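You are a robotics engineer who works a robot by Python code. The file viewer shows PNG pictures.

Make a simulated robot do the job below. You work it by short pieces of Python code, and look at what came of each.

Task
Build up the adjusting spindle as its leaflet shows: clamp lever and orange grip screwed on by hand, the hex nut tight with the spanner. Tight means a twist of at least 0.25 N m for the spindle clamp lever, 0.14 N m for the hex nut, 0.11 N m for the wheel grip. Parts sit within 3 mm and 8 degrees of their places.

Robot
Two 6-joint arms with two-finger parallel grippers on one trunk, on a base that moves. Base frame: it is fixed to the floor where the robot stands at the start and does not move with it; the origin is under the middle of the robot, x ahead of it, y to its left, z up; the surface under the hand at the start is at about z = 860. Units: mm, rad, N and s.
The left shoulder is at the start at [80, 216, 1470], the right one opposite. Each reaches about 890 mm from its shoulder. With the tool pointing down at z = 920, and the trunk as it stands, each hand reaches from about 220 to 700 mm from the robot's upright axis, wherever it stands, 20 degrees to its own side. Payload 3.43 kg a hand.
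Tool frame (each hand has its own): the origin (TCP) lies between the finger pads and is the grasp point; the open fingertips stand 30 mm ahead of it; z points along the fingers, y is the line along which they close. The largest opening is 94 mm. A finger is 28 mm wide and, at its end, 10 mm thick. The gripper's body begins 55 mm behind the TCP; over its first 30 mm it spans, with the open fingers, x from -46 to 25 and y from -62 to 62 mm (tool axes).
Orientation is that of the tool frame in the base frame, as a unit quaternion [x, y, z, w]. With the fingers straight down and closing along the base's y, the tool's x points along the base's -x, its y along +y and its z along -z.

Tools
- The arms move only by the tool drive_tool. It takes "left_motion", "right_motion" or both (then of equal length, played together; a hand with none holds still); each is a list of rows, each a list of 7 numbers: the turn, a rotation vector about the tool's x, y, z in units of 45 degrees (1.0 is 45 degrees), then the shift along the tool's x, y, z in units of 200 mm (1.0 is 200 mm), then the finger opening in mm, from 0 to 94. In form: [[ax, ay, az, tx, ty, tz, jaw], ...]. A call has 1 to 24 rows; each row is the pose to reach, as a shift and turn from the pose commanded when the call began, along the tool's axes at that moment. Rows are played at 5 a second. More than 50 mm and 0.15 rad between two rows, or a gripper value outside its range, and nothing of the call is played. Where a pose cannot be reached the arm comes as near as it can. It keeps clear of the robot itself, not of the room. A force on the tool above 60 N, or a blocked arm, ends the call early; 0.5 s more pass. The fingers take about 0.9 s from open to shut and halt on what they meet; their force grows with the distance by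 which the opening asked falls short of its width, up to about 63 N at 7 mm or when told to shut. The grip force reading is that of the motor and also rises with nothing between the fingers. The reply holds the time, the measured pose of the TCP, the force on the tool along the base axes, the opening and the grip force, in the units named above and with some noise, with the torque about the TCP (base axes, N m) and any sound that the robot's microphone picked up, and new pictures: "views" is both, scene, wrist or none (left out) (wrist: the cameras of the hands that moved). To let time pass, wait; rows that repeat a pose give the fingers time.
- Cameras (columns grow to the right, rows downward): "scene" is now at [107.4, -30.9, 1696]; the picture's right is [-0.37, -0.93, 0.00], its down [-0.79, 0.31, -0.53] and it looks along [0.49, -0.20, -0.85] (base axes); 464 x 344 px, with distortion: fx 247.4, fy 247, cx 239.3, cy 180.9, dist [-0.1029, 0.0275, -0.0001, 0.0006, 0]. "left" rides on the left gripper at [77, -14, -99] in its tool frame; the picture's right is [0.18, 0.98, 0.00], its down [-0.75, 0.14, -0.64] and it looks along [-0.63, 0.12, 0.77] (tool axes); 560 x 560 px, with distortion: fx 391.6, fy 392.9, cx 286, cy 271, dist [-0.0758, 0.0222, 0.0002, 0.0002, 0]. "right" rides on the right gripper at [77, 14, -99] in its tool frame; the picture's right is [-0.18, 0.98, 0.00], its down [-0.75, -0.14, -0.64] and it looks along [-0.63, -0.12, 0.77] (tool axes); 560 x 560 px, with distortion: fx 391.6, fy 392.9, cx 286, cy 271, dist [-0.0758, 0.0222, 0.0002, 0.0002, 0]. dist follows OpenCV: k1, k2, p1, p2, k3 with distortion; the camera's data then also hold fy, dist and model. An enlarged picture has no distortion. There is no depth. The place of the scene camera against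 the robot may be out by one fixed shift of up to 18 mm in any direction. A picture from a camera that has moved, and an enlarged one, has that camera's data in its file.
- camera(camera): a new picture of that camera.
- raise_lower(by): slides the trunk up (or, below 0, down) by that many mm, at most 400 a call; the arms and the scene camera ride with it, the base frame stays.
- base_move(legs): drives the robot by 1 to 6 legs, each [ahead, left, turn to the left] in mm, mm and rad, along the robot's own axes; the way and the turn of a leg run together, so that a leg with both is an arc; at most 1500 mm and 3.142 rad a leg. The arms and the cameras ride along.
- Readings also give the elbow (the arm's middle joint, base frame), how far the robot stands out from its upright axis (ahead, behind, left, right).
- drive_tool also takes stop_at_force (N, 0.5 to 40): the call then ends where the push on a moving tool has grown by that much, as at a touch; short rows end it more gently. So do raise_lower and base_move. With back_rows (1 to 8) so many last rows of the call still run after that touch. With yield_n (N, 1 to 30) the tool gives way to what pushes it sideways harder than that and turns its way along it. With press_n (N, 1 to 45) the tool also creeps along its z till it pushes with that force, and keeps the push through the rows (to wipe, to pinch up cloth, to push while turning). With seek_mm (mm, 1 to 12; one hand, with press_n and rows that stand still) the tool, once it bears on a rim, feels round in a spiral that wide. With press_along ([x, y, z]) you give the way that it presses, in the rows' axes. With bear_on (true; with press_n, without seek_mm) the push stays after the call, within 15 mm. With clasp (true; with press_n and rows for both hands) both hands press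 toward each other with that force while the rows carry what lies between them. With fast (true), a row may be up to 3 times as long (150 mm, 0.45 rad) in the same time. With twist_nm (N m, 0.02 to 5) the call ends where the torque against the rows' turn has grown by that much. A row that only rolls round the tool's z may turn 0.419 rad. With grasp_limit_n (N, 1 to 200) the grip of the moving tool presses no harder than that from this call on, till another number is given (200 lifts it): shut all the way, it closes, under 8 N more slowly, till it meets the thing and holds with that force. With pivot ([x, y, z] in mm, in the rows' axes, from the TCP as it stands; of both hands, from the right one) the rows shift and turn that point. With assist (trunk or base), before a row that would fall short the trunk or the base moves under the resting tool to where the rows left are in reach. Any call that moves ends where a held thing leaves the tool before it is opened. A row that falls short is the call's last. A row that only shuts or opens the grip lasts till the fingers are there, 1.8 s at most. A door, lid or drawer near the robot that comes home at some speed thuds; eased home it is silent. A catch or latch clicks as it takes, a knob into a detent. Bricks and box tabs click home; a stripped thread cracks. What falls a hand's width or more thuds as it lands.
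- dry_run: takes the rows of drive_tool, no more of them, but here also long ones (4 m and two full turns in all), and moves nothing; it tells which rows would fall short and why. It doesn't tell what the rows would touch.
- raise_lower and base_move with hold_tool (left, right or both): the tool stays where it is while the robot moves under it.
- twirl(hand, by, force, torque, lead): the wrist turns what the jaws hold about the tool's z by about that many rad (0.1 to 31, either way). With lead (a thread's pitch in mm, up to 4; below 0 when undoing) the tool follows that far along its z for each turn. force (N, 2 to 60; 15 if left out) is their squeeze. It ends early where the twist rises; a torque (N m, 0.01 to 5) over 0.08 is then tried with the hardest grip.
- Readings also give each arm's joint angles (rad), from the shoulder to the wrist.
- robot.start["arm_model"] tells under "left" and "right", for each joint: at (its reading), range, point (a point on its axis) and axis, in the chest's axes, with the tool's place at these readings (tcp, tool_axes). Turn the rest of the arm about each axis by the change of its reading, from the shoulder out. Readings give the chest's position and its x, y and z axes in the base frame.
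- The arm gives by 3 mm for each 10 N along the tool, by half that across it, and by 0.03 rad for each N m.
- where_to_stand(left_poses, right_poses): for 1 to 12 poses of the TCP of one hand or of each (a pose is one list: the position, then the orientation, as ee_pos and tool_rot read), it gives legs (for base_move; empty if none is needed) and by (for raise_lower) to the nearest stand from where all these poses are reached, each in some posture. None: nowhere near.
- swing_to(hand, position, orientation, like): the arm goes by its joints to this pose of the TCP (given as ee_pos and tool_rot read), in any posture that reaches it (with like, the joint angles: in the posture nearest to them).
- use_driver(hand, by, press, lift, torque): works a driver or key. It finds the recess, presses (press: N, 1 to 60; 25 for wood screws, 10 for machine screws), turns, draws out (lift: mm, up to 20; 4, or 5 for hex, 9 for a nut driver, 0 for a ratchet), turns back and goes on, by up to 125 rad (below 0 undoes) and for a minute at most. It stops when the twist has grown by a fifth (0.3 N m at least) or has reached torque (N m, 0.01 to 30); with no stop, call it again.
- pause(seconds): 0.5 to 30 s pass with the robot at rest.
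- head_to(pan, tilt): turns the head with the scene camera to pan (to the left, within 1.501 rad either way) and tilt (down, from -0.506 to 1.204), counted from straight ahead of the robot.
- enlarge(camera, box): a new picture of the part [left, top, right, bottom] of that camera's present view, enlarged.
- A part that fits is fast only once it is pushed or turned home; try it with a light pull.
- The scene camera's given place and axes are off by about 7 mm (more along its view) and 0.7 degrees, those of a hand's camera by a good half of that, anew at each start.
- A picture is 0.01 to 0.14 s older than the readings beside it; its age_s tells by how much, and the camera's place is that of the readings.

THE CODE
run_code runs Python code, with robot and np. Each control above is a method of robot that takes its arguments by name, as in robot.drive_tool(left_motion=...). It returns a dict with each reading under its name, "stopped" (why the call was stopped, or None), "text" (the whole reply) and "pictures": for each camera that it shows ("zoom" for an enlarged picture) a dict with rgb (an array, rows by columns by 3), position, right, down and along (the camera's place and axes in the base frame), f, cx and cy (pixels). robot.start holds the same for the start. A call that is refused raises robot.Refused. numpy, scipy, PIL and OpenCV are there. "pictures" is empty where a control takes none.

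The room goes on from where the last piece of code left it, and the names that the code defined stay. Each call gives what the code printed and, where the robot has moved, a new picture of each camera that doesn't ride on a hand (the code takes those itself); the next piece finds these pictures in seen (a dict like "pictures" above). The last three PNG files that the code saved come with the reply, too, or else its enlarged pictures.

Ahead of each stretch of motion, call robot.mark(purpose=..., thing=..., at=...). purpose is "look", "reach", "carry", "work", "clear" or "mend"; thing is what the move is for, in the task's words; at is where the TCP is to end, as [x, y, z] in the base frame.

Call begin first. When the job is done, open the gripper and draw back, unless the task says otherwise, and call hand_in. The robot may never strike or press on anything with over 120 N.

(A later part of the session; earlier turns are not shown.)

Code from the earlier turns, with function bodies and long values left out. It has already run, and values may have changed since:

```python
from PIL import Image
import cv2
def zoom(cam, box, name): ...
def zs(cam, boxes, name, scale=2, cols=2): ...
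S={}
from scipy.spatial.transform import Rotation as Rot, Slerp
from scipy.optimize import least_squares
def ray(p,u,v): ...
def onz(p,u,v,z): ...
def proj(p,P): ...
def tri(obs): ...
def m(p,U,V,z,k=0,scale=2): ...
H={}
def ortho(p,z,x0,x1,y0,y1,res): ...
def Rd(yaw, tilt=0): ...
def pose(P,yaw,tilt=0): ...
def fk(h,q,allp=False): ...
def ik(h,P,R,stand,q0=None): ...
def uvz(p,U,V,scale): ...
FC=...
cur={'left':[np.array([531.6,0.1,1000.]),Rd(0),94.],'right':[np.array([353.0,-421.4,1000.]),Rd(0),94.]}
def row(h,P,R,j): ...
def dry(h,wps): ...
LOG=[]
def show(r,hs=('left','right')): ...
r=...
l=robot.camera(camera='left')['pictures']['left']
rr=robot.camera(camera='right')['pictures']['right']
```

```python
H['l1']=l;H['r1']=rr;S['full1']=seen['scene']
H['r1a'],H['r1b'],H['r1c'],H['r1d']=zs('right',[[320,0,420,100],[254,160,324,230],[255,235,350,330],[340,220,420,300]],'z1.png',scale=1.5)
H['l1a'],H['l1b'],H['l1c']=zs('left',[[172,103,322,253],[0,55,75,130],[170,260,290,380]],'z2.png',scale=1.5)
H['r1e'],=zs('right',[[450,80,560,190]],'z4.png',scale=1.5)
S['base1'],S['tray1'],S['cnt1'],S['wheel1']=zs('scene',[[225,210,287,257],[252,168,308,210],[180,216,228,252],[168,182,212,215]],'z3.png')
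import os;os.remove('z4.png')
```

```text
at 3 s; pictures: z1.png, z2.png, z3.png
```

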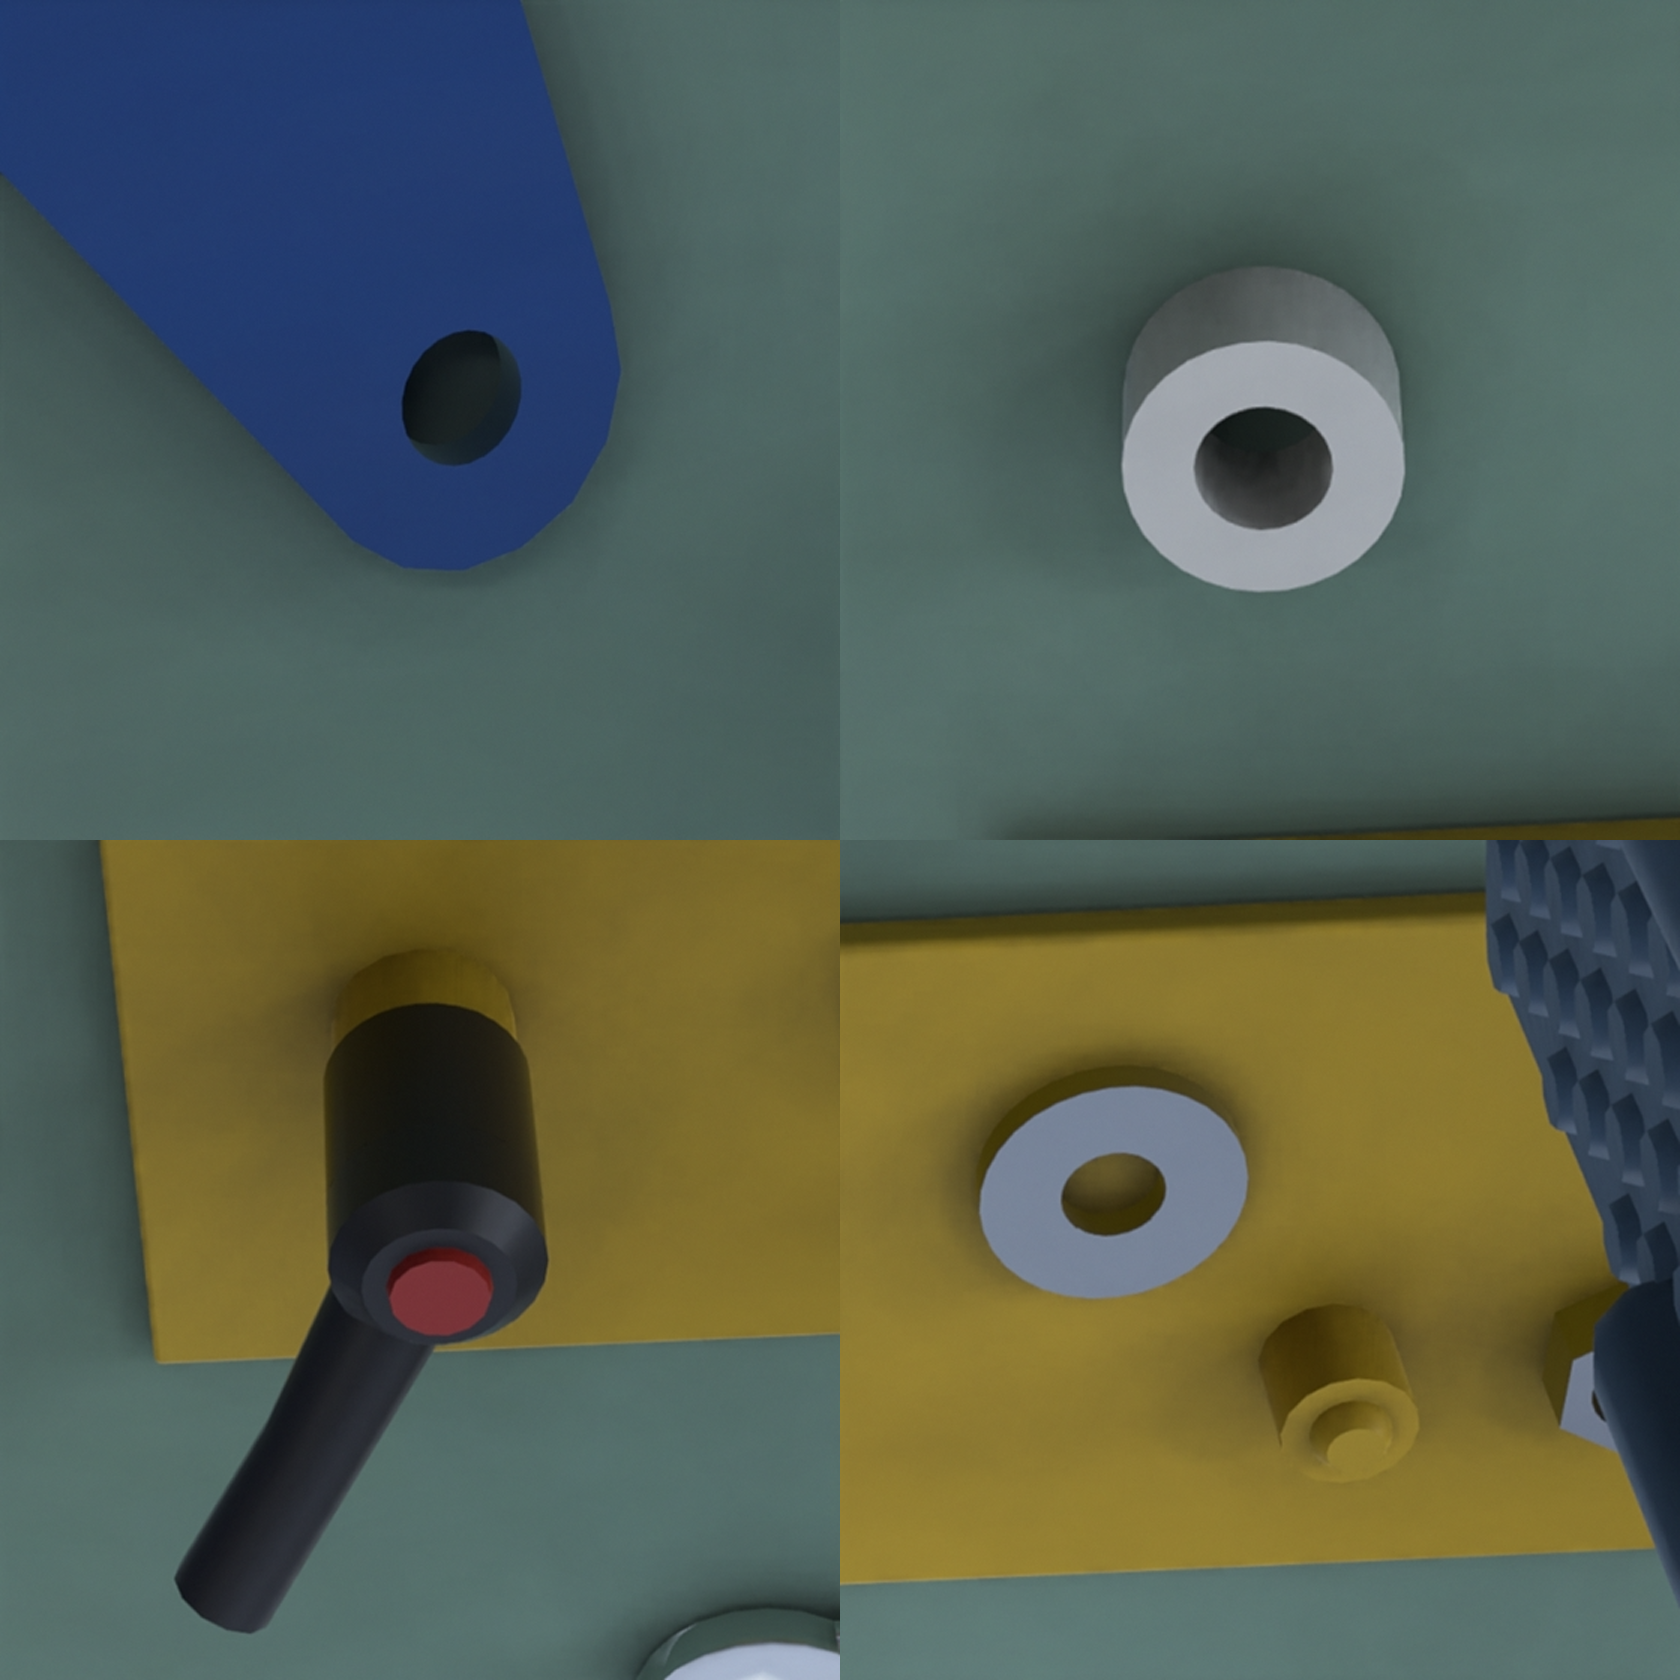

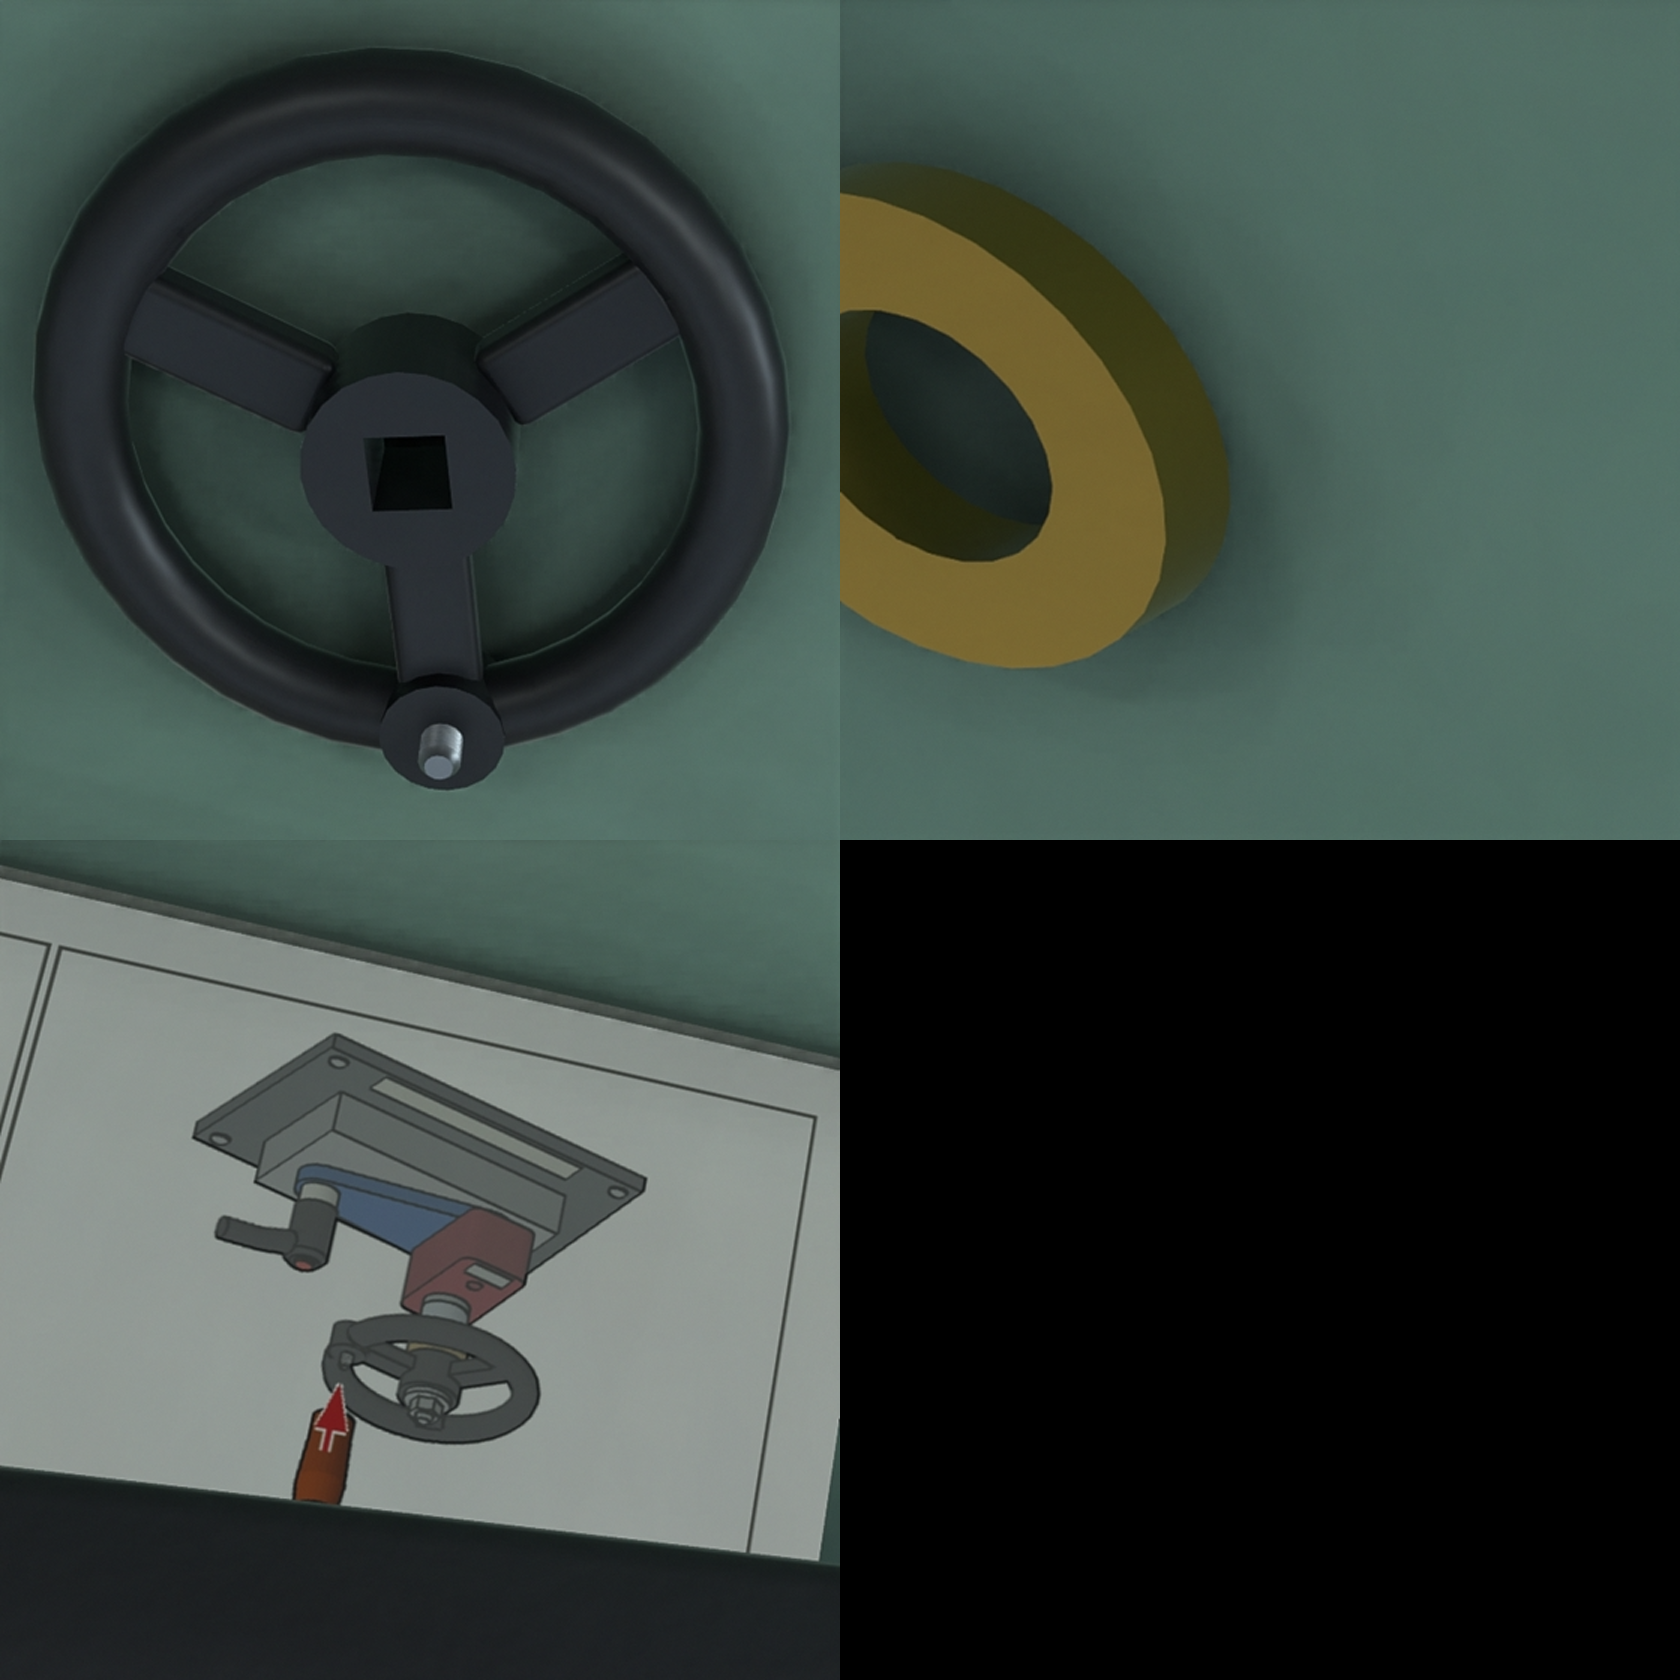

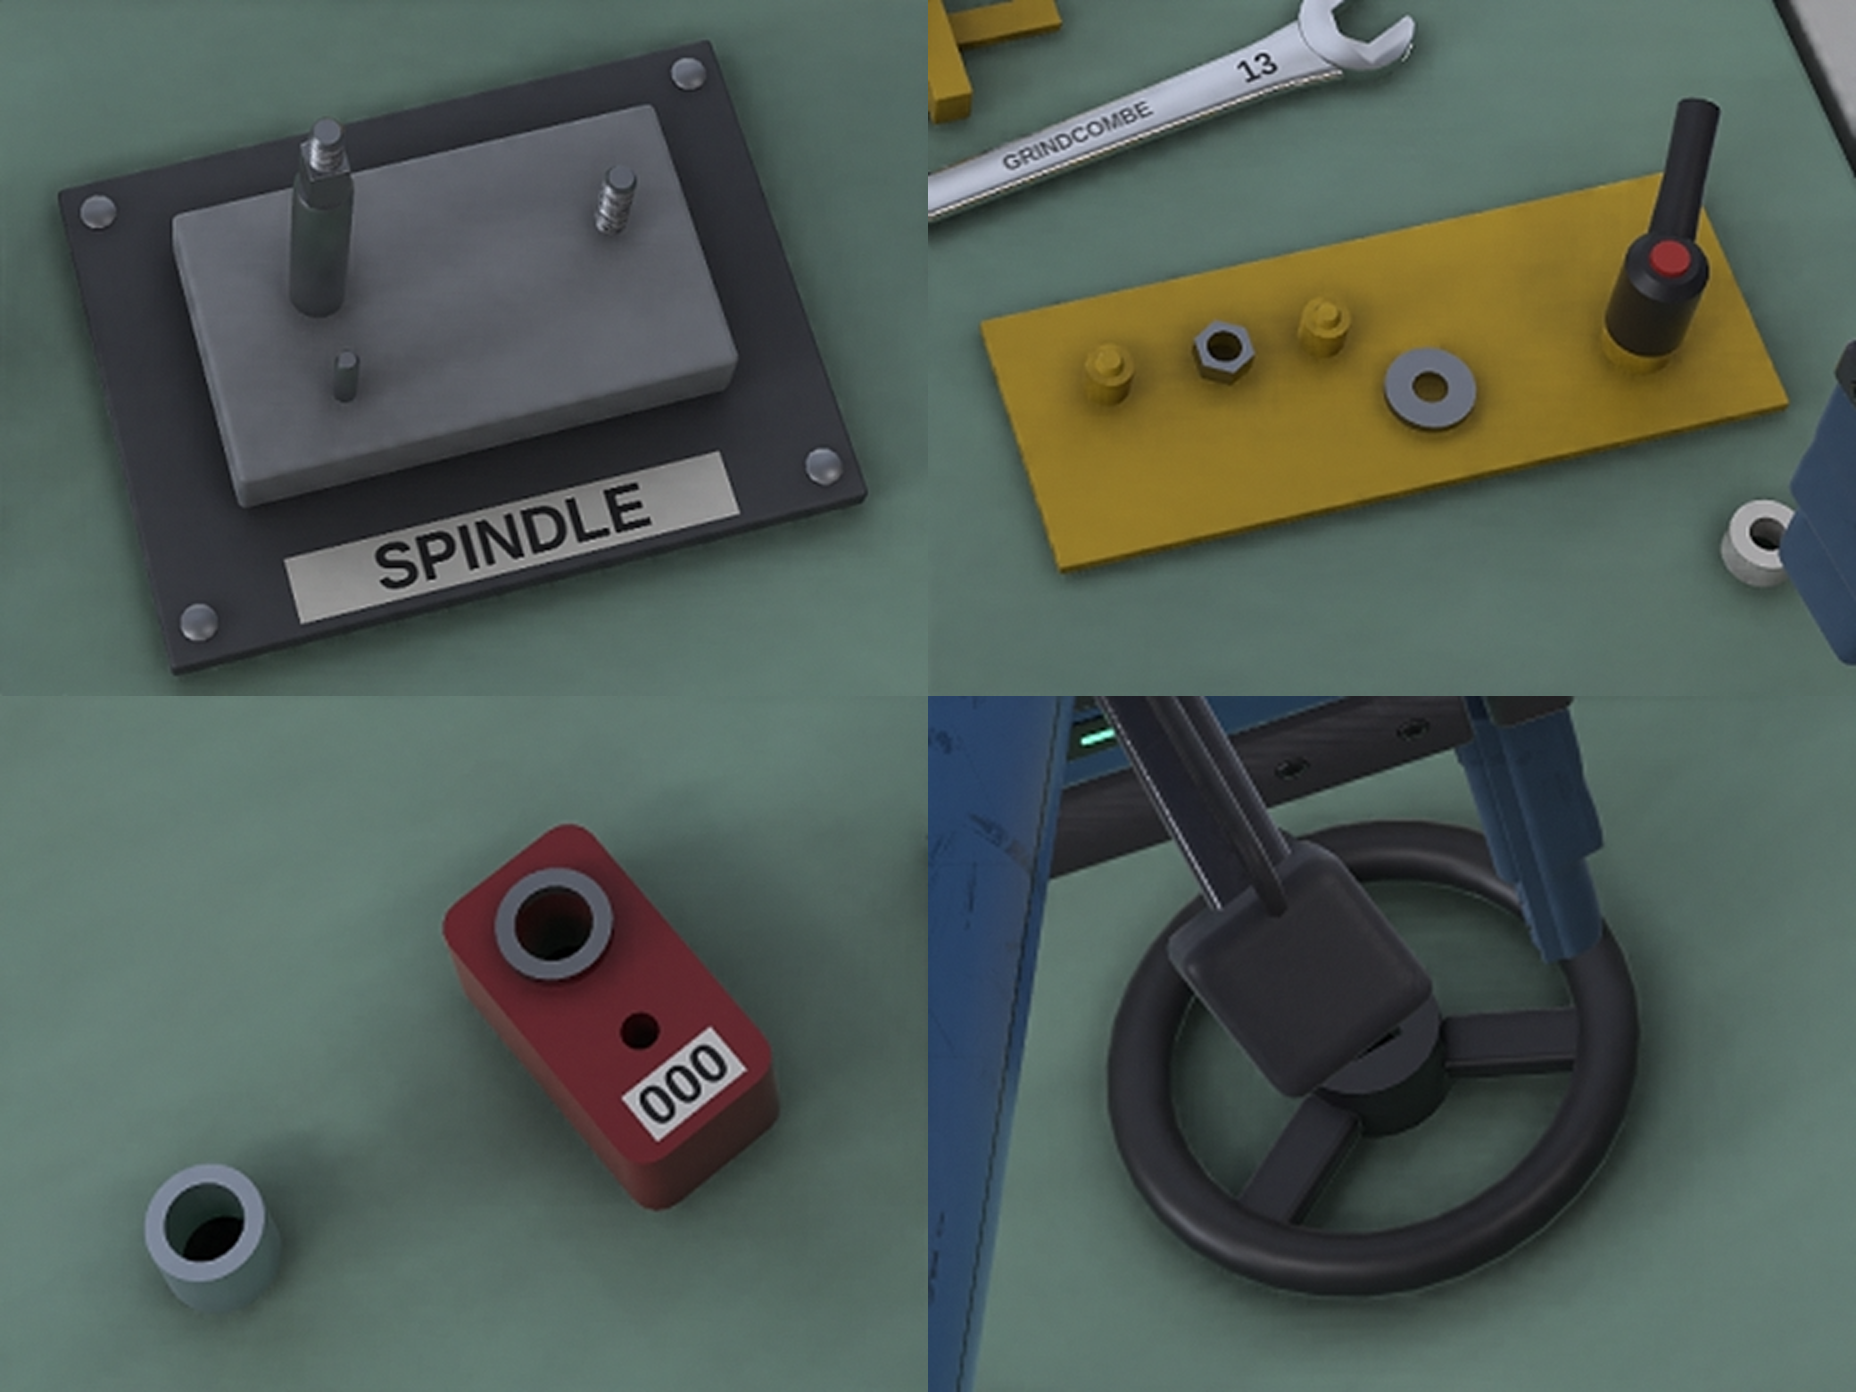

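```python
from scipy.ndimage import map_coordinates, gaussian_filter
DBG=[]
def fitc(p,uv,z,r,side=None,win=None,arc=None,dbg=True,c0=None,fixr=False,tol=.12):
    c=onz(p,*uv,z)[:2] if c0 is None else np.array(c0[:2],float)
    im=gaussian_filter(np.sqrt(p['rgb'].astype(float)+4),(1.,1.,0));win=win or max(.8,.15*r)
    a0=np.arctan2(*(p['position'][:2]-c)[::-1])
    th=np.linspace(0,2*np.pi,90,endpoint=False)
    if side=='near': th=a0+np.linspace(-1.2,1.2,50)
    if side=='far': th=a0+np.pi+np.linspace(-1.2,1.2,50)
    if arc is not None: th=np.concatenate([a0+np.radians(np.arange(a,b,3)) for a,b in arc])
    for it in range(4):
        rs=r+np.linspace(-win,win,61)
        X=c[0]+np.outer(np.cos(th),rs);Y=c[1]+np.outer(np.sin(th),rs)
        q=proj(p,np.stack([X.ravel(),Y.ravel(),np.full(X.size,z)],1))
        v=np.stack([map_coordinates(im[...,k],[q[:,1],q[:,0]],order=3,mode='nearest').reshape(X.shape) for k in range(3)],-1)
        g=np.linalg.norm(np.gradient(v,axis=1),axis=2);k=g.argmax(1);i=np.arange(len(th))
        E=np.stack([X[i,k],Y[i,k]],1);qq=q.reshape(*X.shape,2)[i,k]
        ok=(k>0)&(k<60)&(qq[:,0]>2)&(qq[:,1]>2)&(qq[:,0]<im.shape[1]-3)&(qq[:,1]<im.shape[0]-3);E=E[ok]
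        r0=r
        s=least_squares(lambda x:np.r_[np.linalg.norm(E-x[:2],axis=1)-(r0 if fixr else x[2]),1e-4*(x[2]-r0)],[*c,r],loss='cauchy',f_scale=tol*(2 if it==0 else 1))
        c,r=s.x[:2],s.x[2];win=max(win*.65,.4)
    inl=np.abs(s.fun[:-1])<2*tol;px=proj(p,np.c_[E[inl],np.full(inl.sum(),z)])
    if dbg:
        o=np.clip((p['rgb']/255.)**.6*255,0,255).astype(np.uint8);cc=proj(p,[*c,z])[0];R_=max(np.abs(px-cc).max()*1.5,14)
        M=np.array([[140/R_,0,140-cc[0]*140/R_],[0,140/R_,140-cc[1]*140/R_]]);o=cv2.warpAffine(o,M,(280,280),flags=cv2.INTER_CUBIC)
        for e in px: cv2.circle(o,tuple(int(round(t)) for t in M@[*e,1]),1,(255,0,0),-1)
        cv2.putText(o,'r%.2f'%r,(3,14),0,.5,(255,255,0),1);DBG.append(o)
    return c,r,px
def dbg(name='dbg.png',cols=6):
    n=len(DBG)
    if not n: return
    cols=min(cols,n);L=DBG+[np.zeros((280,280,3),np.uint8)]*(-n%cols)
    Image.fromarray(np.vstack([np.hstack(L[i:i+cols]) for i in range(0,len(L),cols)])).save(name);DBG.clear()
def camR(p):
    return Rot.from_matrix(np.stack([p['right'],p['down'],p['along']],1))
NOM={'left':(np.array([77.3,-14.2,-99.]),Rd(0).inv()*camR(H['l0'])),'right':(np.array([77.3,14.2,-99.]),Rd(0).inv()*camR(H['r0'])),'scene':(np.zeros(3),Rot.identity())}
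SH={};OB=[];PAR={};PRI={}
def shot(name,cam,P,R,sp=.5,sr=.0012): SH[name]=dict(cam=cam,P=np.array(P,float),R=R,sp=sp,sr=sr)
def nrm(p,px):
    px=np.atleast_2d(np.array(px,float))
    if 'dist' in p:
        K=np.array([[p['f'],0,p['cx']],[0,p['fy'],p['cy']],[0,0,1.]]);return cv2.undistortPoints(px[:,None],K,np.array(p['dist'],float))[:,0]
    return (px-[p['cx'],p['cy']])/p['f']
def campose(sn,V=None):
    V=PAR if V is None else V;s=SH[sn];d=V.get('s:'+sn,np.zeros(6));e=V.get('c:'+s['cam'],np.zeros(6))
    R=Rot.from_rotvec(d[3:]/1000)*s['R'];P=s['P']+d[:3];t,Rc=NOM[s['cam']]
    return P+R.apply(t+e[:3]),(R*Rc*Rot.from_rotvec(e[3:]/1000)).as_matrix()
def fix(p,sn):
    o,M=campose(sn);q=dict(p);q.update(position=o,right=M[:,0],down=M[:,1],along=M[:,2]);return q
def ensure(k,v,s=50):
    if k not in PAR: PAR[k]=np.atleast_1d(np.array(v,float));PRI[k]=(PAR[k].copy(),s)
def opt(sn,p,uv,xy,zn,z,sig=1.):
    ensure('z:'+zn,z);ensure('xy:'+xy,onz(fix(p,sn),*uv,PAR['z:'+zn][0])[:2]);OB.append(dict(t='p',s=sn,xy=xy,z=zn,n=nrm(p,uv),sig=sig/p['f']))
def ocirc(sn,p,uv,xy,zn,z,rn,r,**kw):
    ensure('z:'+zn,z);z=PAR['z:'+zn][0]
    if uv is None: kw['c0']=PAR['xy:'+xy]
    if 'r:'+rn in PAR: r=PAR['r:'+rn][0]
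    c,r,px=fitc(fix(p,sn),uv,z,r,**kw);ensure('xy:'+xy,c);ensure('r:'+rn,r)
    OB.append(dict(t='c',s=sn,xy=xy,z=zn,r=rn,n=nrm(p,px),sig=.5/p['f']*np.sqrt(len(px)/3)));return c,r
def otool(h,p,uv,sx,sy,w): OB.append(dict(t='f',h=h,n=nrm(p,uv),sx=sx,sy=sy,w=w,sig=2.5/p['f']))
ensure('fa',14,1);ensure('fb',0.5,.7);ensure('fz',30,.3)
for c in NOM: ensure('c:'+c,np.zeros(6),np.array([3,3,3,6,6,6.]) if c!='scene' else np.array([10,10,12,10,10,10.]))
def resid(V,split=False):
    cp={sn:campose(sn,V) for sn in {o['s'] for o in OB if 's' in o}};out=[]
    for o in OB:
        if o['t']=='f':
            t,Rc=NOM[o['h']];e=V['c:'+o['h']];X=(Rc*Rot.from_rotvec(e[3:]/1000)).inv().apply(np.array([o['sx']*V['fa'][0],o['sy']*(o['w']/2+V['fb'][0]),V['fz'][0]])-t-e[:3])
            out.append((X[:2]/X[2]-o['n'][0])/o['sig']);continue
        O,M=cp[o['s']];C=np.r_[V['xy:'+o['xy']],V['z:'+o['z']]]
        if o['t']=='p':
            X=M.T@(C-O);out.append((X[:2]/X[2]-o['n'][0])/o['sig'])
        else:
            D=np.c_[o['n'],np.ones(len(o['n']))]@M.T;E=O+D*((C[2]-O[2])/D[:,2:3])
            out.append((np.linalg.norm(E-C,axis=1)-V['r:'+o['r']][0])/np.hypot(o['sig']*np.linalg.norm(C-O),.04*np.sqrt(len(E)/3)))
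    return out if split else np.concatenate(out)
SD={}
def ba(verbose=True):
    for sn in {o['s'] for o in OB if 's' in o}:
        s=SH[sn];ensure('s:'+sn,np.zeros(6));PRI['s:'+sn]=(np.zeros(6),np.r_[np.ones(3)*s['sp'],np.ones(3)*s['sr']*1000])
    ks=list(PAR);ix=np.cumsum([0]+[len(PAR[k]) for k in ks]);mu=np.concatenate([PRI[k][0] for k in ks]);sg=np.concatenate([np.ones(len(PAR[k]))*PRI[k][1] for k in ks])
    un=lambda x:{k:x[ix[i]:ix[i+1]] for i,k in enumerate(ks)}
    f=lambda x:np.r_[resid(un(x)),(x-mu)/sg]
    x=np.concatenate([PAR[k] for k in ks])
    for it in range(3):
        f0=f(x);J=np.stack([(f(x+1e-4*e)-f0)/1e-4 for e in np.eye(len(x))],1);C=np.linalg.inv(J.T@J);dx=C@J.T@f0;x=x-dx
        if np.abs(dx).max()<.3: break
    PAR.update({k:v.copy() for k,v in un(x).items()});SD.update(un(np.sqrt(np.diag(C))))
    print('chi2',round(float((f(x)**2).sum()),1),'nobs',len(OB))
    for o,e in zip(OB,resid(PAR,True)):
        if np.linalg.norm(e)>3.5: print('  big',o.get('s',o.get('h')),o.get('xy'),o.get('z'),o.get('r'),round(float(np.linalg.norm(e)),1))
    if verbose: pp()
def pp(*keys):
    for k in sorted(PAR):
        if not keys or any(s in k for s in keys): print(k,PAR[k],'+-',SD.get(k))
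shot('s0','scene',S['base']['position'],camR(S['base']),.8);shot('s1','scene',S['base1']['position'],camR(S['base1']),.8)
shot('l0','left',[531.4,.2,1000.1],Rd(0),.3,.0005);shot('r0','right',[353.2,-421.5,1000.],Rd(0),.3,.0005)
shot('l1','left',[690.2,1.1,1036.4],Rd(.1),.6);shot('r1','right',[512.6,-421.5,1036.2],Rd(.1),.6)
for h in FC:
    for (k,U,V),(sx,sy) in zip(FC[h],[(1,-1),(-1,-1),(1,1),(-1,1)]): otool(h,H[k],uvz(H[k],U,V,1.5),sx,sy,93.9)
def C_(sn,p,U,V,sc,*a,**k): return ocirc(sn,p,uvz(p,U,V,sc),*a,**k)
def P_(sn,p,U,V,sc,*a,**k): return opt(sn,p,uvz(p,U,V,sc),*a,**k)
for sn,p,sc_,cs in [('s0',S['plate'],2,[(515,1189),(601,1110),(232,944)]),('r0',H['r0z'],2,[(526,359),(249,500),(863,941)]),('r1',H['r1a'],1.5,[None,None,(461,397)])]:
    for c,n,r_ in zip(cs,['pA','pB','pC'],[7.4,3.5,4.5]):
        if c: C_(sn,p,*c,sc_,n,'plate',868,n,r_)
for sn,p,c,sc_ in [('s0',S['tray'],(783,461),2),('r1',H['r1b'],(1263,467),1.5)]:
    C_(sn,p,*c,sc_,'white','white',872,'white_o',9);C_(sn,p,*c,sc_,'white','white',872,'white_i',4.4)
for sn,p,c,sc_ in [('s0',S['tray'],(467,338),2),('s1',S['tray1'],(1430,387),2),('r1',H['r1d'],(1114,1193),1.5)]:
    C_(sn,p,*c,sc_,'washer','washer',866,'washer_o',11);C_(sn,p,*c,sc_,'washer','washer',866,'washer_i',4.3)
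for sn,p,c,sc_ in [('s0',S['tray'],(690,199),2),('s1',S['tray1'],(1671,257),2),('r1',H['r1c'],(441,1298),1.5)]: P_(sn,p,*c,sc_,'lever','levertop',905)
for sn,p,c,sc_ in [('s0',S['counter'],(221,1265),2),('s1',S['cnt1'],(204,1221),2),('l0',H['l0z2'],(1250,458),1.5)]:
    C_(sn,p,*c,sc_,'sleeve','sleeve',882,'sleeve_o',11);C_(sn,p,*c,sc_,'sleeve','sleeve',882,'sleeve_i',7.4)
for sn,p,c,c2,sc_ in [('s1',S['cnt1'],(554,923),(640,1030),2),('l0',H['l0z1'],(430,660),(354,414),1.5)]:
    C_(sn,p,*c,sc_,'cA','cboss',898,'cA_o',11);C_(sn,p,*c,sc_,'cA','cboss',898,'cA_i',7.4);C_(sn,p,*c2,sc_,'cB','ctop',894,'cB',3.6)
C_('s0',S['ring'],1370,357,2,'ring','ring',869,'ring_o',14);C_('s0',S['ring'],1370,357,2,'ring','ring',869,'ring_i',7.4)
C_('l1',H['l1b'],925,438,1.5,'ring','ring',869,'ring_o',14);C_('l1',H['l1b'],925,438,1.5,'ring','ring',869,'ring_i',7.4)
for n,zn,z,a,b in [('spin','spintop',986,(1252,67),(326,130)),('stud','studtop',914,(1570,166),(621,179)),('pin','pintop',904,(1290,337),(347,357)),('lab1','base',866,(1232,552),(285,560)),('lab2','base',866,(1674,453),(719,451)),('lab3','base',866,(1693,509),(740,513)),('lab4','base',866,(1247,611),(301,624)),('b1','bolt',867,(1055,234),(98,212)),('b2','bolt',867,(1656,104),(688,74))]:
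    P_('s0',S['base'],*a,2,n,zn,z,sig=.7);P_('s1',S['base1'],*b,2,n,zn,z,sig=.7)
P_('l0',H['l0z4'],1124,1573,1.5,'b1','bolt',867,sig=1.5);opt('r1',H['r1'],(477.5,153.7),'b2','bolt',867,sig=.8)
for n,a,b,c in [('t1',(42,284),(981,323),None),('t2',(110,497),(1061,568),None),('t3',(811,352),(1788,402),None)]:
    P_('s0',S['tray'],*a,2,n,'tray',863,sig=.7);P_('s1',S['tray1'],*b,2,n,'tray',863,sig=.7)
P_('s0',S['tray'],271,299,2,'nut','nut',871,sig=.7);P_('s1',S['tray1'],1224,347,2,'nut','nut',871,sig=.7)
dbg(); import time; t0=time.time(); ba(); print(time.time()-t0)
```

```text
chi2 76157801.1 nobs 72
  big right None None None 120.3
  big right None None None 129.7
  big right None None None 178.4
  big right None None None 160.3
  big left None None None 67.9
  big left None None None 58.8
  big left None None None 7.2
  big left None None None 12.0
  big s0 pA plate pA 534.6
  big s0 pB plate pB 558.1
  big s0 pC plate pC 660.2
  big r0 pA plate pA 228.9
  big r0 pB plate pB 341.5
  big r0 pC plate pC 669.5
  big r1 pC plate pC 836.9
  big s0 white white white_o 650.6
  big s0 white white white_i 669.6
  big r1 white white white_o 1658.5
  big r1 white white white_i 1740.2
  big s0 washer washer washer_o 366.1
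  big s0 washer washer washer_i 394.9
  big s1 washer washer washer_o 322.4
  big s1 washer washer washer_i 350.2
  big r1 washer washer washer_o 1273.2
  big r1 washer washer washer_i 1386.1
  big s0 lever levertop None 123.4
  big s1 lever levertop None 113.5
  big r1 lever levertop None 517.4
  big s0 sleeve sleeve sleeve_o 812.3
  big s0 sleeve sleeve sleeve_i 805.7
  big s1 sleeve sleeve sleeve_o 678.9
  big s1 sleeve sleeve sleeve_i 671.2
  big l0 sleeve sleeve sleeve_o 1095.6
  big l0 sleeve sleeve sleeve_i 1111.2
  big s1 cA cboss cA_o 551.9
  big s1 cA cboss cA_i 534.0
  big s1 cB ctop cB 630.2
  big l0 cA cboss cA_o 899.2
  big l0 cA cboss cA_i 938.1
  big l0 cB ctop cB 186.8
  big s0 ring ring ring_o 668.4
  big s0 ring ring ring_i 676.9
  big l1 ring ring ring_o 5200.9
  big l1 ring ring ring_i 5149.1
  big s0 spin spintop None 140.1
  big s1 spin spintop None 134.1
  big s0 stud studtop None 142.5
  big s1 stud studtop None 132.7
  big s0 pin pintop None 143.2
  big s1 pin pintop None 137.1
  big s0 lab1 base None 149.3
  big s1 lab1 base None 146.2
  big s0 lab2 base None 142.3
  big s1 lab2 base None 128.9
  big s0 lab3 base None 145.9
  big s1 lab3 base None 134.3
  big s0 lab4 base None 153.4
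  big s1 lab4 base None 151.3
  big s0 b1 bolt None 194.6
  big s1 b1 bolt None 202.0
  big s0 b2 bolt None 187.7
  big s1 b2 bolt None 184.0
  big l0 b1 bolt None 501.9
  big r1 b2 bolt None 120.5
  big s0 t1 tray None 140.9
  big s1 t1 tray None 140.0
  big s0 t2 tray None 154.6
  big s1 t2 tray None 157.9
  big s0 t3 tray None 145.7
  big s1 t3 tray None 133.6
  big s0 nut nut None 146.0
  big s1 nut nut None 142.9
c:left [ -5.11 -11.22 -32.78 145.61  41.87  74.71] +- [1.34 1.1  0.99 4.46 4.47 2.7 ]
c:right [ 17.17 -16.21 -35.46 216.26 204.81 -28.69] +- [0.9  0.56 1.   3.69 3.88 1.85]
c:scene [-19.8   99.01 -34.22 -51.28  49.79 -11.94] +- [5.61 4.5  3.34 4.7  5.69 2.37]
fa [15.36] +- [0.13]
fb [6.68] +- [0.35]
fz [30.71] +- [0.3]
r:cA_i [194.37] +- [0.97]
r:cA_o [192.91] +- [0.97]
r:cB [138.2] +- [3.]
r:pA [7.11] +- [0.06]
r:pB [2.51] +- [0.13]
r:pC [-13.95] +- [0.32]
r:ring_i [447.44] +- [1.42]
r:ring_o [448.33] +- [1.43]
r:sleeve_i [116.39] +- [0.77]
r:sleeve_o [115.96] +- [0.77]
r:washer_i [-0.61] +- [0.28]
r:washer_o [3.78] +- [0.22]
r:white_i [4.] +- [0.06]
r:white_o [6.46] +- [0.05]
s:l0 [ 0.56  0.57 -2.22  2.35  0.93 -0.41] +- [0.3 0.3 0.3 0.5 0.5 0.5]
s:l1 [-1.94 -7.78 -0.59 -2.54  1.81 -6.  ] +- [0.6  0.58 0.6  1.2  1.2  1.2 ]
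s:r0 [ 1.25 -0.86  1.06 -0.19 -0.83  0.51] +- [0.29 0.28 0.3  0.5  0.5  0.5 ]
s:r1 [-4.47  8.89  4.99  9.04 13.73  7.12] +- [0.54 0.44 0.56 1.12 1.17 1.17]
s:s0 [ 11.9   -3.18  -4.29   5.66  -6.6  -11.62] +- [0.72 0.69 0.71 0.97 1.   0.99]
s:s1 [-12.51   3.17   4.12  -6.16   7.55  11.66] +- [0.73 0.69 0.71 0.98 1.02 0.99]
xy:b1 [ 446.93 -117.48] +- [1.8  0.92]
xy:b2 [ 430.09 -246.35] +- [1.72 0.78]
xy:cA [ 548.56 -160.  ] +- [2.22 1.35]
xy:cB [ 470.58 -158.61] +- [3.09 2.84]
xy:lab1 [ 340.37 -111.06] +- [1.5  1.07]
xy:lab2 [ 327.33 -197.7 ] +- [1.44 1.03]
xy:lab3 [ 315.56 -196.31] +- [1.41 1.04]
xy:lab4 [ 328.58 -109.41] +- [1.48 1.08]
xy:lever [ 482.57 -354.12] +- [2.06 1.07]
xy:nut [ 502.84 -275.21] +- [2.14 1.15]
xy:pA [ 327.84 -341.84] +- [1.3  0.68]
xy:pB [ 335.96 -360.35] +- [1.33 0.73]
xy:pC [ 388.38 -300.71] +- [1.43 0.85]
xy:pin [ 365.07 -132.48] +- [1.62 1.1 ]
xy:ring [ 780.46 -150.7 ] +- [4.23 1.39]
xy:sleeve [ 396.54 -106.29] +- [1.93 1.24]
xy:spin [ 390.19 -133.92] +- [1.83 1.26]
xy:stud [ 380.24 -196.66] +- [1.64 1.09]
xy:t1 [ 525.81 -232.76] +- [2.19 0.93]
xy:t2 [ 473.26 -225.76] +- [1.94 0.88]
xy:t3 [ 451.51 -377.75] +- [1.89 1.34]
xy:washer [ 478.93 -311.61] +- [2.14 0.98]
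xy:white [ 428.35 -353.6 ] +- [1.87 1.11]
z:base [1000.92] +- [2.45]
z:bolt [980.1] +- [2.04]
z:cboss [1123.07] +- [1.47]
z:ctop [1118.14] +- [3.73]
z:levertop [1015.28] +- [2.24]
z:nut [979.79] +- [3.97]
z:pintop [1028.45] +- [3.13]
z:plate [921.] +- [1.73]
z:ring [1294.56] +- [2.9]
z:sleeve [1172.08] +- [1.38]
z:spintop [1085.04] +- [2.9]
z:studtop [1030.9] +- [3.25]
z:tray [974.85] +- [3.1]
z:washer [972.7] +- [2.4]
z:white [1024.98] +- [2.84]
0.6019511222839355
at 3 s; pictures: dbg.png
```

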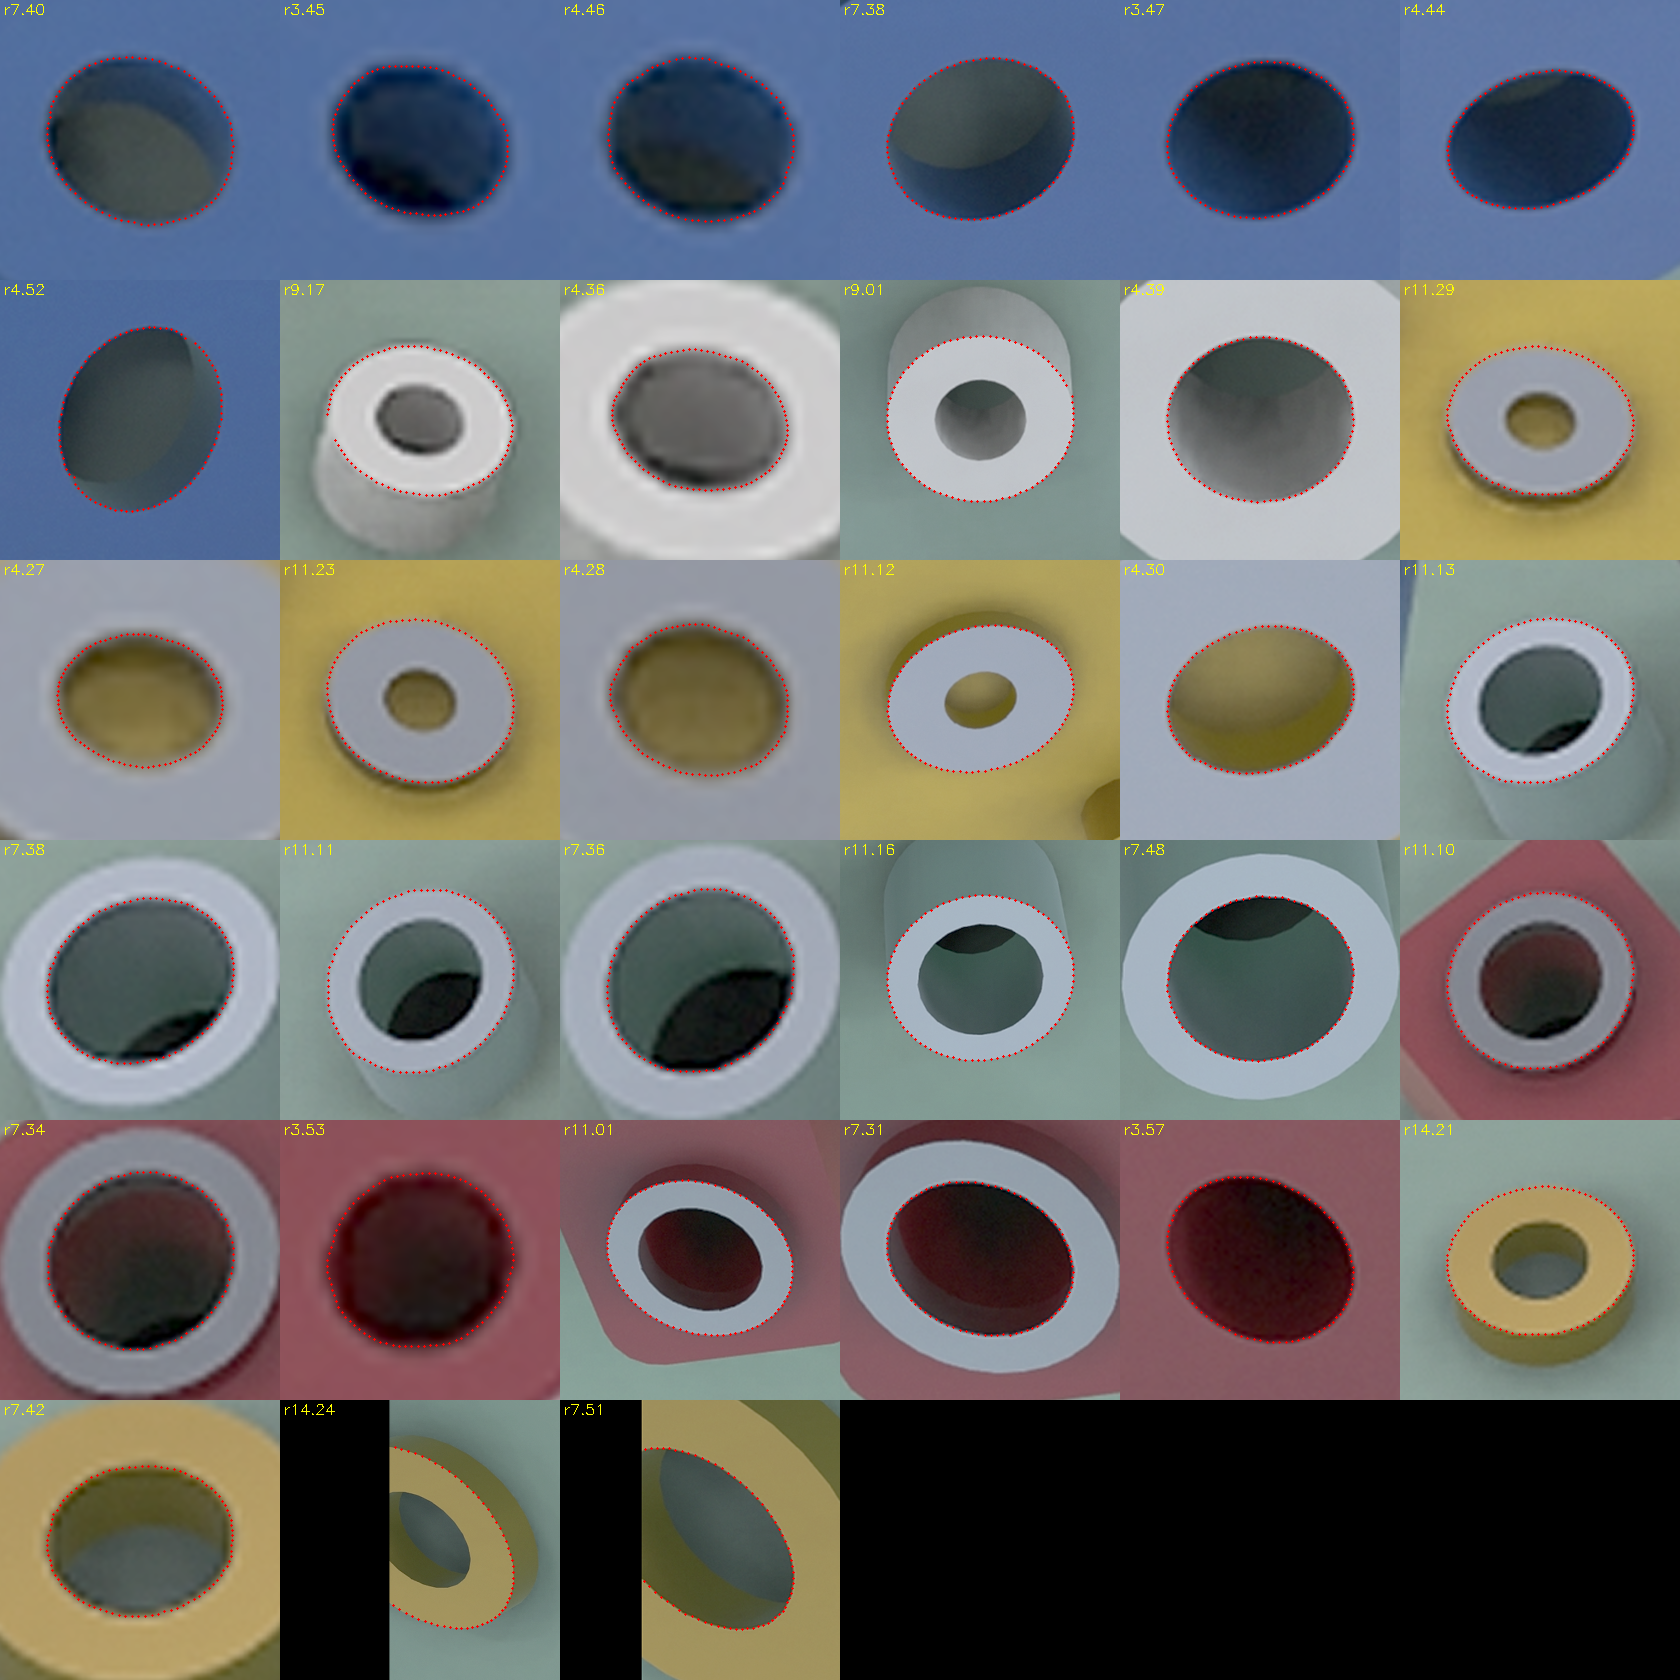

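```python
def resid(V,split=False):
    cp={sn:campose(sn,V) for sn in {o['s'] for o in OB if 's' in o}};out=[]
    for o in OB:
        if o['t']=='f':
            t,Rc=NOM[o['h']];e=V['c:'+o['h']];X=(Rc*Rot.from_rotvec(e[3:]/1000)).inv().apply(np.array([o['sx']*V['fa'][0],o['sy']*(o['w']/2+V['fb'][0]),V['fz'][0]])-t-e[:3])
            out.append((X[:2]/X[2]-o['n'][0])/o['sig']);continue
        if o['t']=='x': out.append(np.atleast_1d(o['fn'](V)));continue
        O,M=cp[o['s']];C=np.r_[V['xy:'+o['xy']],V['z:'+o['z']]]
        if o['t']=='p':
            X=M.T@(C-O);out.append((X[:2]/X[2]-o['n'][0])/o['sig'])
        else:
            D=np.c_[o['n'],np.ones(len(o['n']))]@M.T;E=(O+D*((C[2]-O[2])/D[:,2:3]))[:,:2];m0=E.mean(0);E=E-m0
            A=np.c_[2*E,np.ones(len(E))];s=np.linalg.solve(A.T@A,A.T@(E**2).sum(1));r=np.sqrt(s[2]+s[:2]@s[:2])
            if 'W' not in o:
                J=np.c_[(E-s[:2])/r,np.ones(len(E))];o['W']=np.linalg.cholesky(J.T@J).T/np.hypot(o['sig']*np.linalg.norm(C-O),.06*np.sqrt(len(E)/3))
            out.append(o['W']@np.r_[s[:2]+m0-C[:2],r-V['r:'+o['r']][0]])
    return out if split else np.concatenate(out)
for k in PAR: PAR[k]=PRI[k][0].copy()
ba(False);ba()
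```

```text
chi2 28.4 nobs 72
chi2 28.4 nobs 72
c:left [-1.42  2.92  4.25  0.92  4.96 -1.13] +- [0.93 0.68 1.31 4.5  4.02 1.62]
c:right [ 2.4   4.83  1.25 -2.75 -1.02  2.14] +- [0.9  0.61 1.3  3.38 3.16 1.73]
c:scene [ 3.56  4.62  0.26 -8.53 -0.5  -3.24] +- [4.24 2.95 1.67 3.29 4.43 1.63]
fa [13.87] +- [0.16]
fb [0.92] +- [0.47]
fz [29.94] +- [0.3]
r:cA_i [7.35] +- [0.06]
r:cA_o [11.09] +- [0.07]
r:cB [3.59] +- [0.05]
r:pA [7.36] +- [0.06]
r:pB [3.46] +- [0.06]
r:pC [4.48] +- [0.04]
r:ring_i [7.39] +- [0.06]
r:ring_o [14.02] +- [0.08]
r:sleeve_i [7.39] +- [0.05]
r:sleeve_o [11.05] +- [0.07]
r:washer_i [4.27] +- [0.05]
r:washer_o [11.09] +- [0.06]
r:white_i [4.4] +- [0.05]
r:white_o [9.05] +- [0.06]
s:l0 [-0.    0.04 -0.05  0.01  0.01  0.03] +- [0.28 0.29 0.29 0.5  0.5  0.5 ]
s:l1 [-0.01 -0.04 -0.02 -0.01  0.04 -0.01] +- [0.54 0.53 0.56 1.16 1.18 1.19]
s:r0 [ 0.06 -0.19  0.06 -0.05 -0.06 -0.08] +- [0.28 0.28 0.29 0.5  0.5  0.49]
s:r1 [-0.14  0.64 -0.02  0.62  0.06 -0.39] +- [0.43 0.36 0.5  1.14 1.15 1.11]
s:s0 [ 0.09 -0.21 -0.36  0.27  0.22  0.03] +- [0.71 0.69 0.68 0.96 0.98 0.96]
s:s1 [-0.12  0.19  0.34 -0.24 -0.1   0.02] +- [0.72 0.7  0.67 0.97 0.99 0.95]
xy:b1 [ 590.18 -130.24] +- [1.14 0.5 ]
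xy:b2 [ 569.84 -286.52] +- [1.12 0.51]
xy:cA [598.64 -47.92] +- [1.08 0.46]
xy:cB [574.02 -56.55] +- [1.11 0.47]
xy:lab1 [ 490.52 -141.08] +- [1.11 0.55]
xy:lab2 [ 476.18 -250.42] +- [1.11 0.66]
xy:lab3 [ 460.47 -248.53] +- [1.08 0.67]
xy:lab4 [ 474.75 -138.96] +- [1.08 0.56]
xy:lever [ 640.61 -425.77] +- [1.43 0.67]
xy:nut [ 672.94 -327.96] +- [2.08 1.12]
xy:pA [ 417.32 -382.9 ] +- [0.91 0.46]
xy:pB [ 426.71 -407.24] +- [0.93 0.48]
xy:pC [ 487.39 -356.13] +- [0.99 0.47]
xy:pin [ 519.2  -167.88] +- [1.4 0.7]
xy:ring [ 717.03 -177.1 ] +- [1.51 0.57]
xy:sleeve [571.54  29.92] +- [1.14 0.55]
xy:spin [ 544.63 -170.68] +- [1.46 0.86]
xy:stud [ 532.72 -244.73] +- [1.48 0.89]
xy:t1 [ 705.22 -278.03] +- [1.77 0.73]
xy:t2 [ 636.49 -268.91] +- [1.57 0.7 ]
xy:t3 [ 612.65 -452.51] +- [1.57 1.14]
xy:washer [ 647.17 -371.79] +- [1.32 0.61]
xy:white [ 580.61 -427.11] +- [1.22 0.67]
z:base [867.72] +- [2.15]
z:bolt [868.03] +- [1.68]
z:cboss [891.77] +- [1.57]
z:ctop [887.76] +- [1.71]
z:levertop [905.05] +- [1.89]
z:nut [872.24] +- [3.3]
z:pintop [908.22] +- [2.83]
z:plate [867.55] +- [1.58]
z:ring [867.65] +- [2.05]
z:sleeve [879.91] +- [1.72]
z:spintop [986.82] +- [2.54]
z:studtop [918.79] +- [2.88]
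z:tray [863.57] +- [2.5]
z:washer [866.65] +- [1.87]
z:white [870.14] +- [2.]
at 3 s; pictures: none, as the robot has not moved
```

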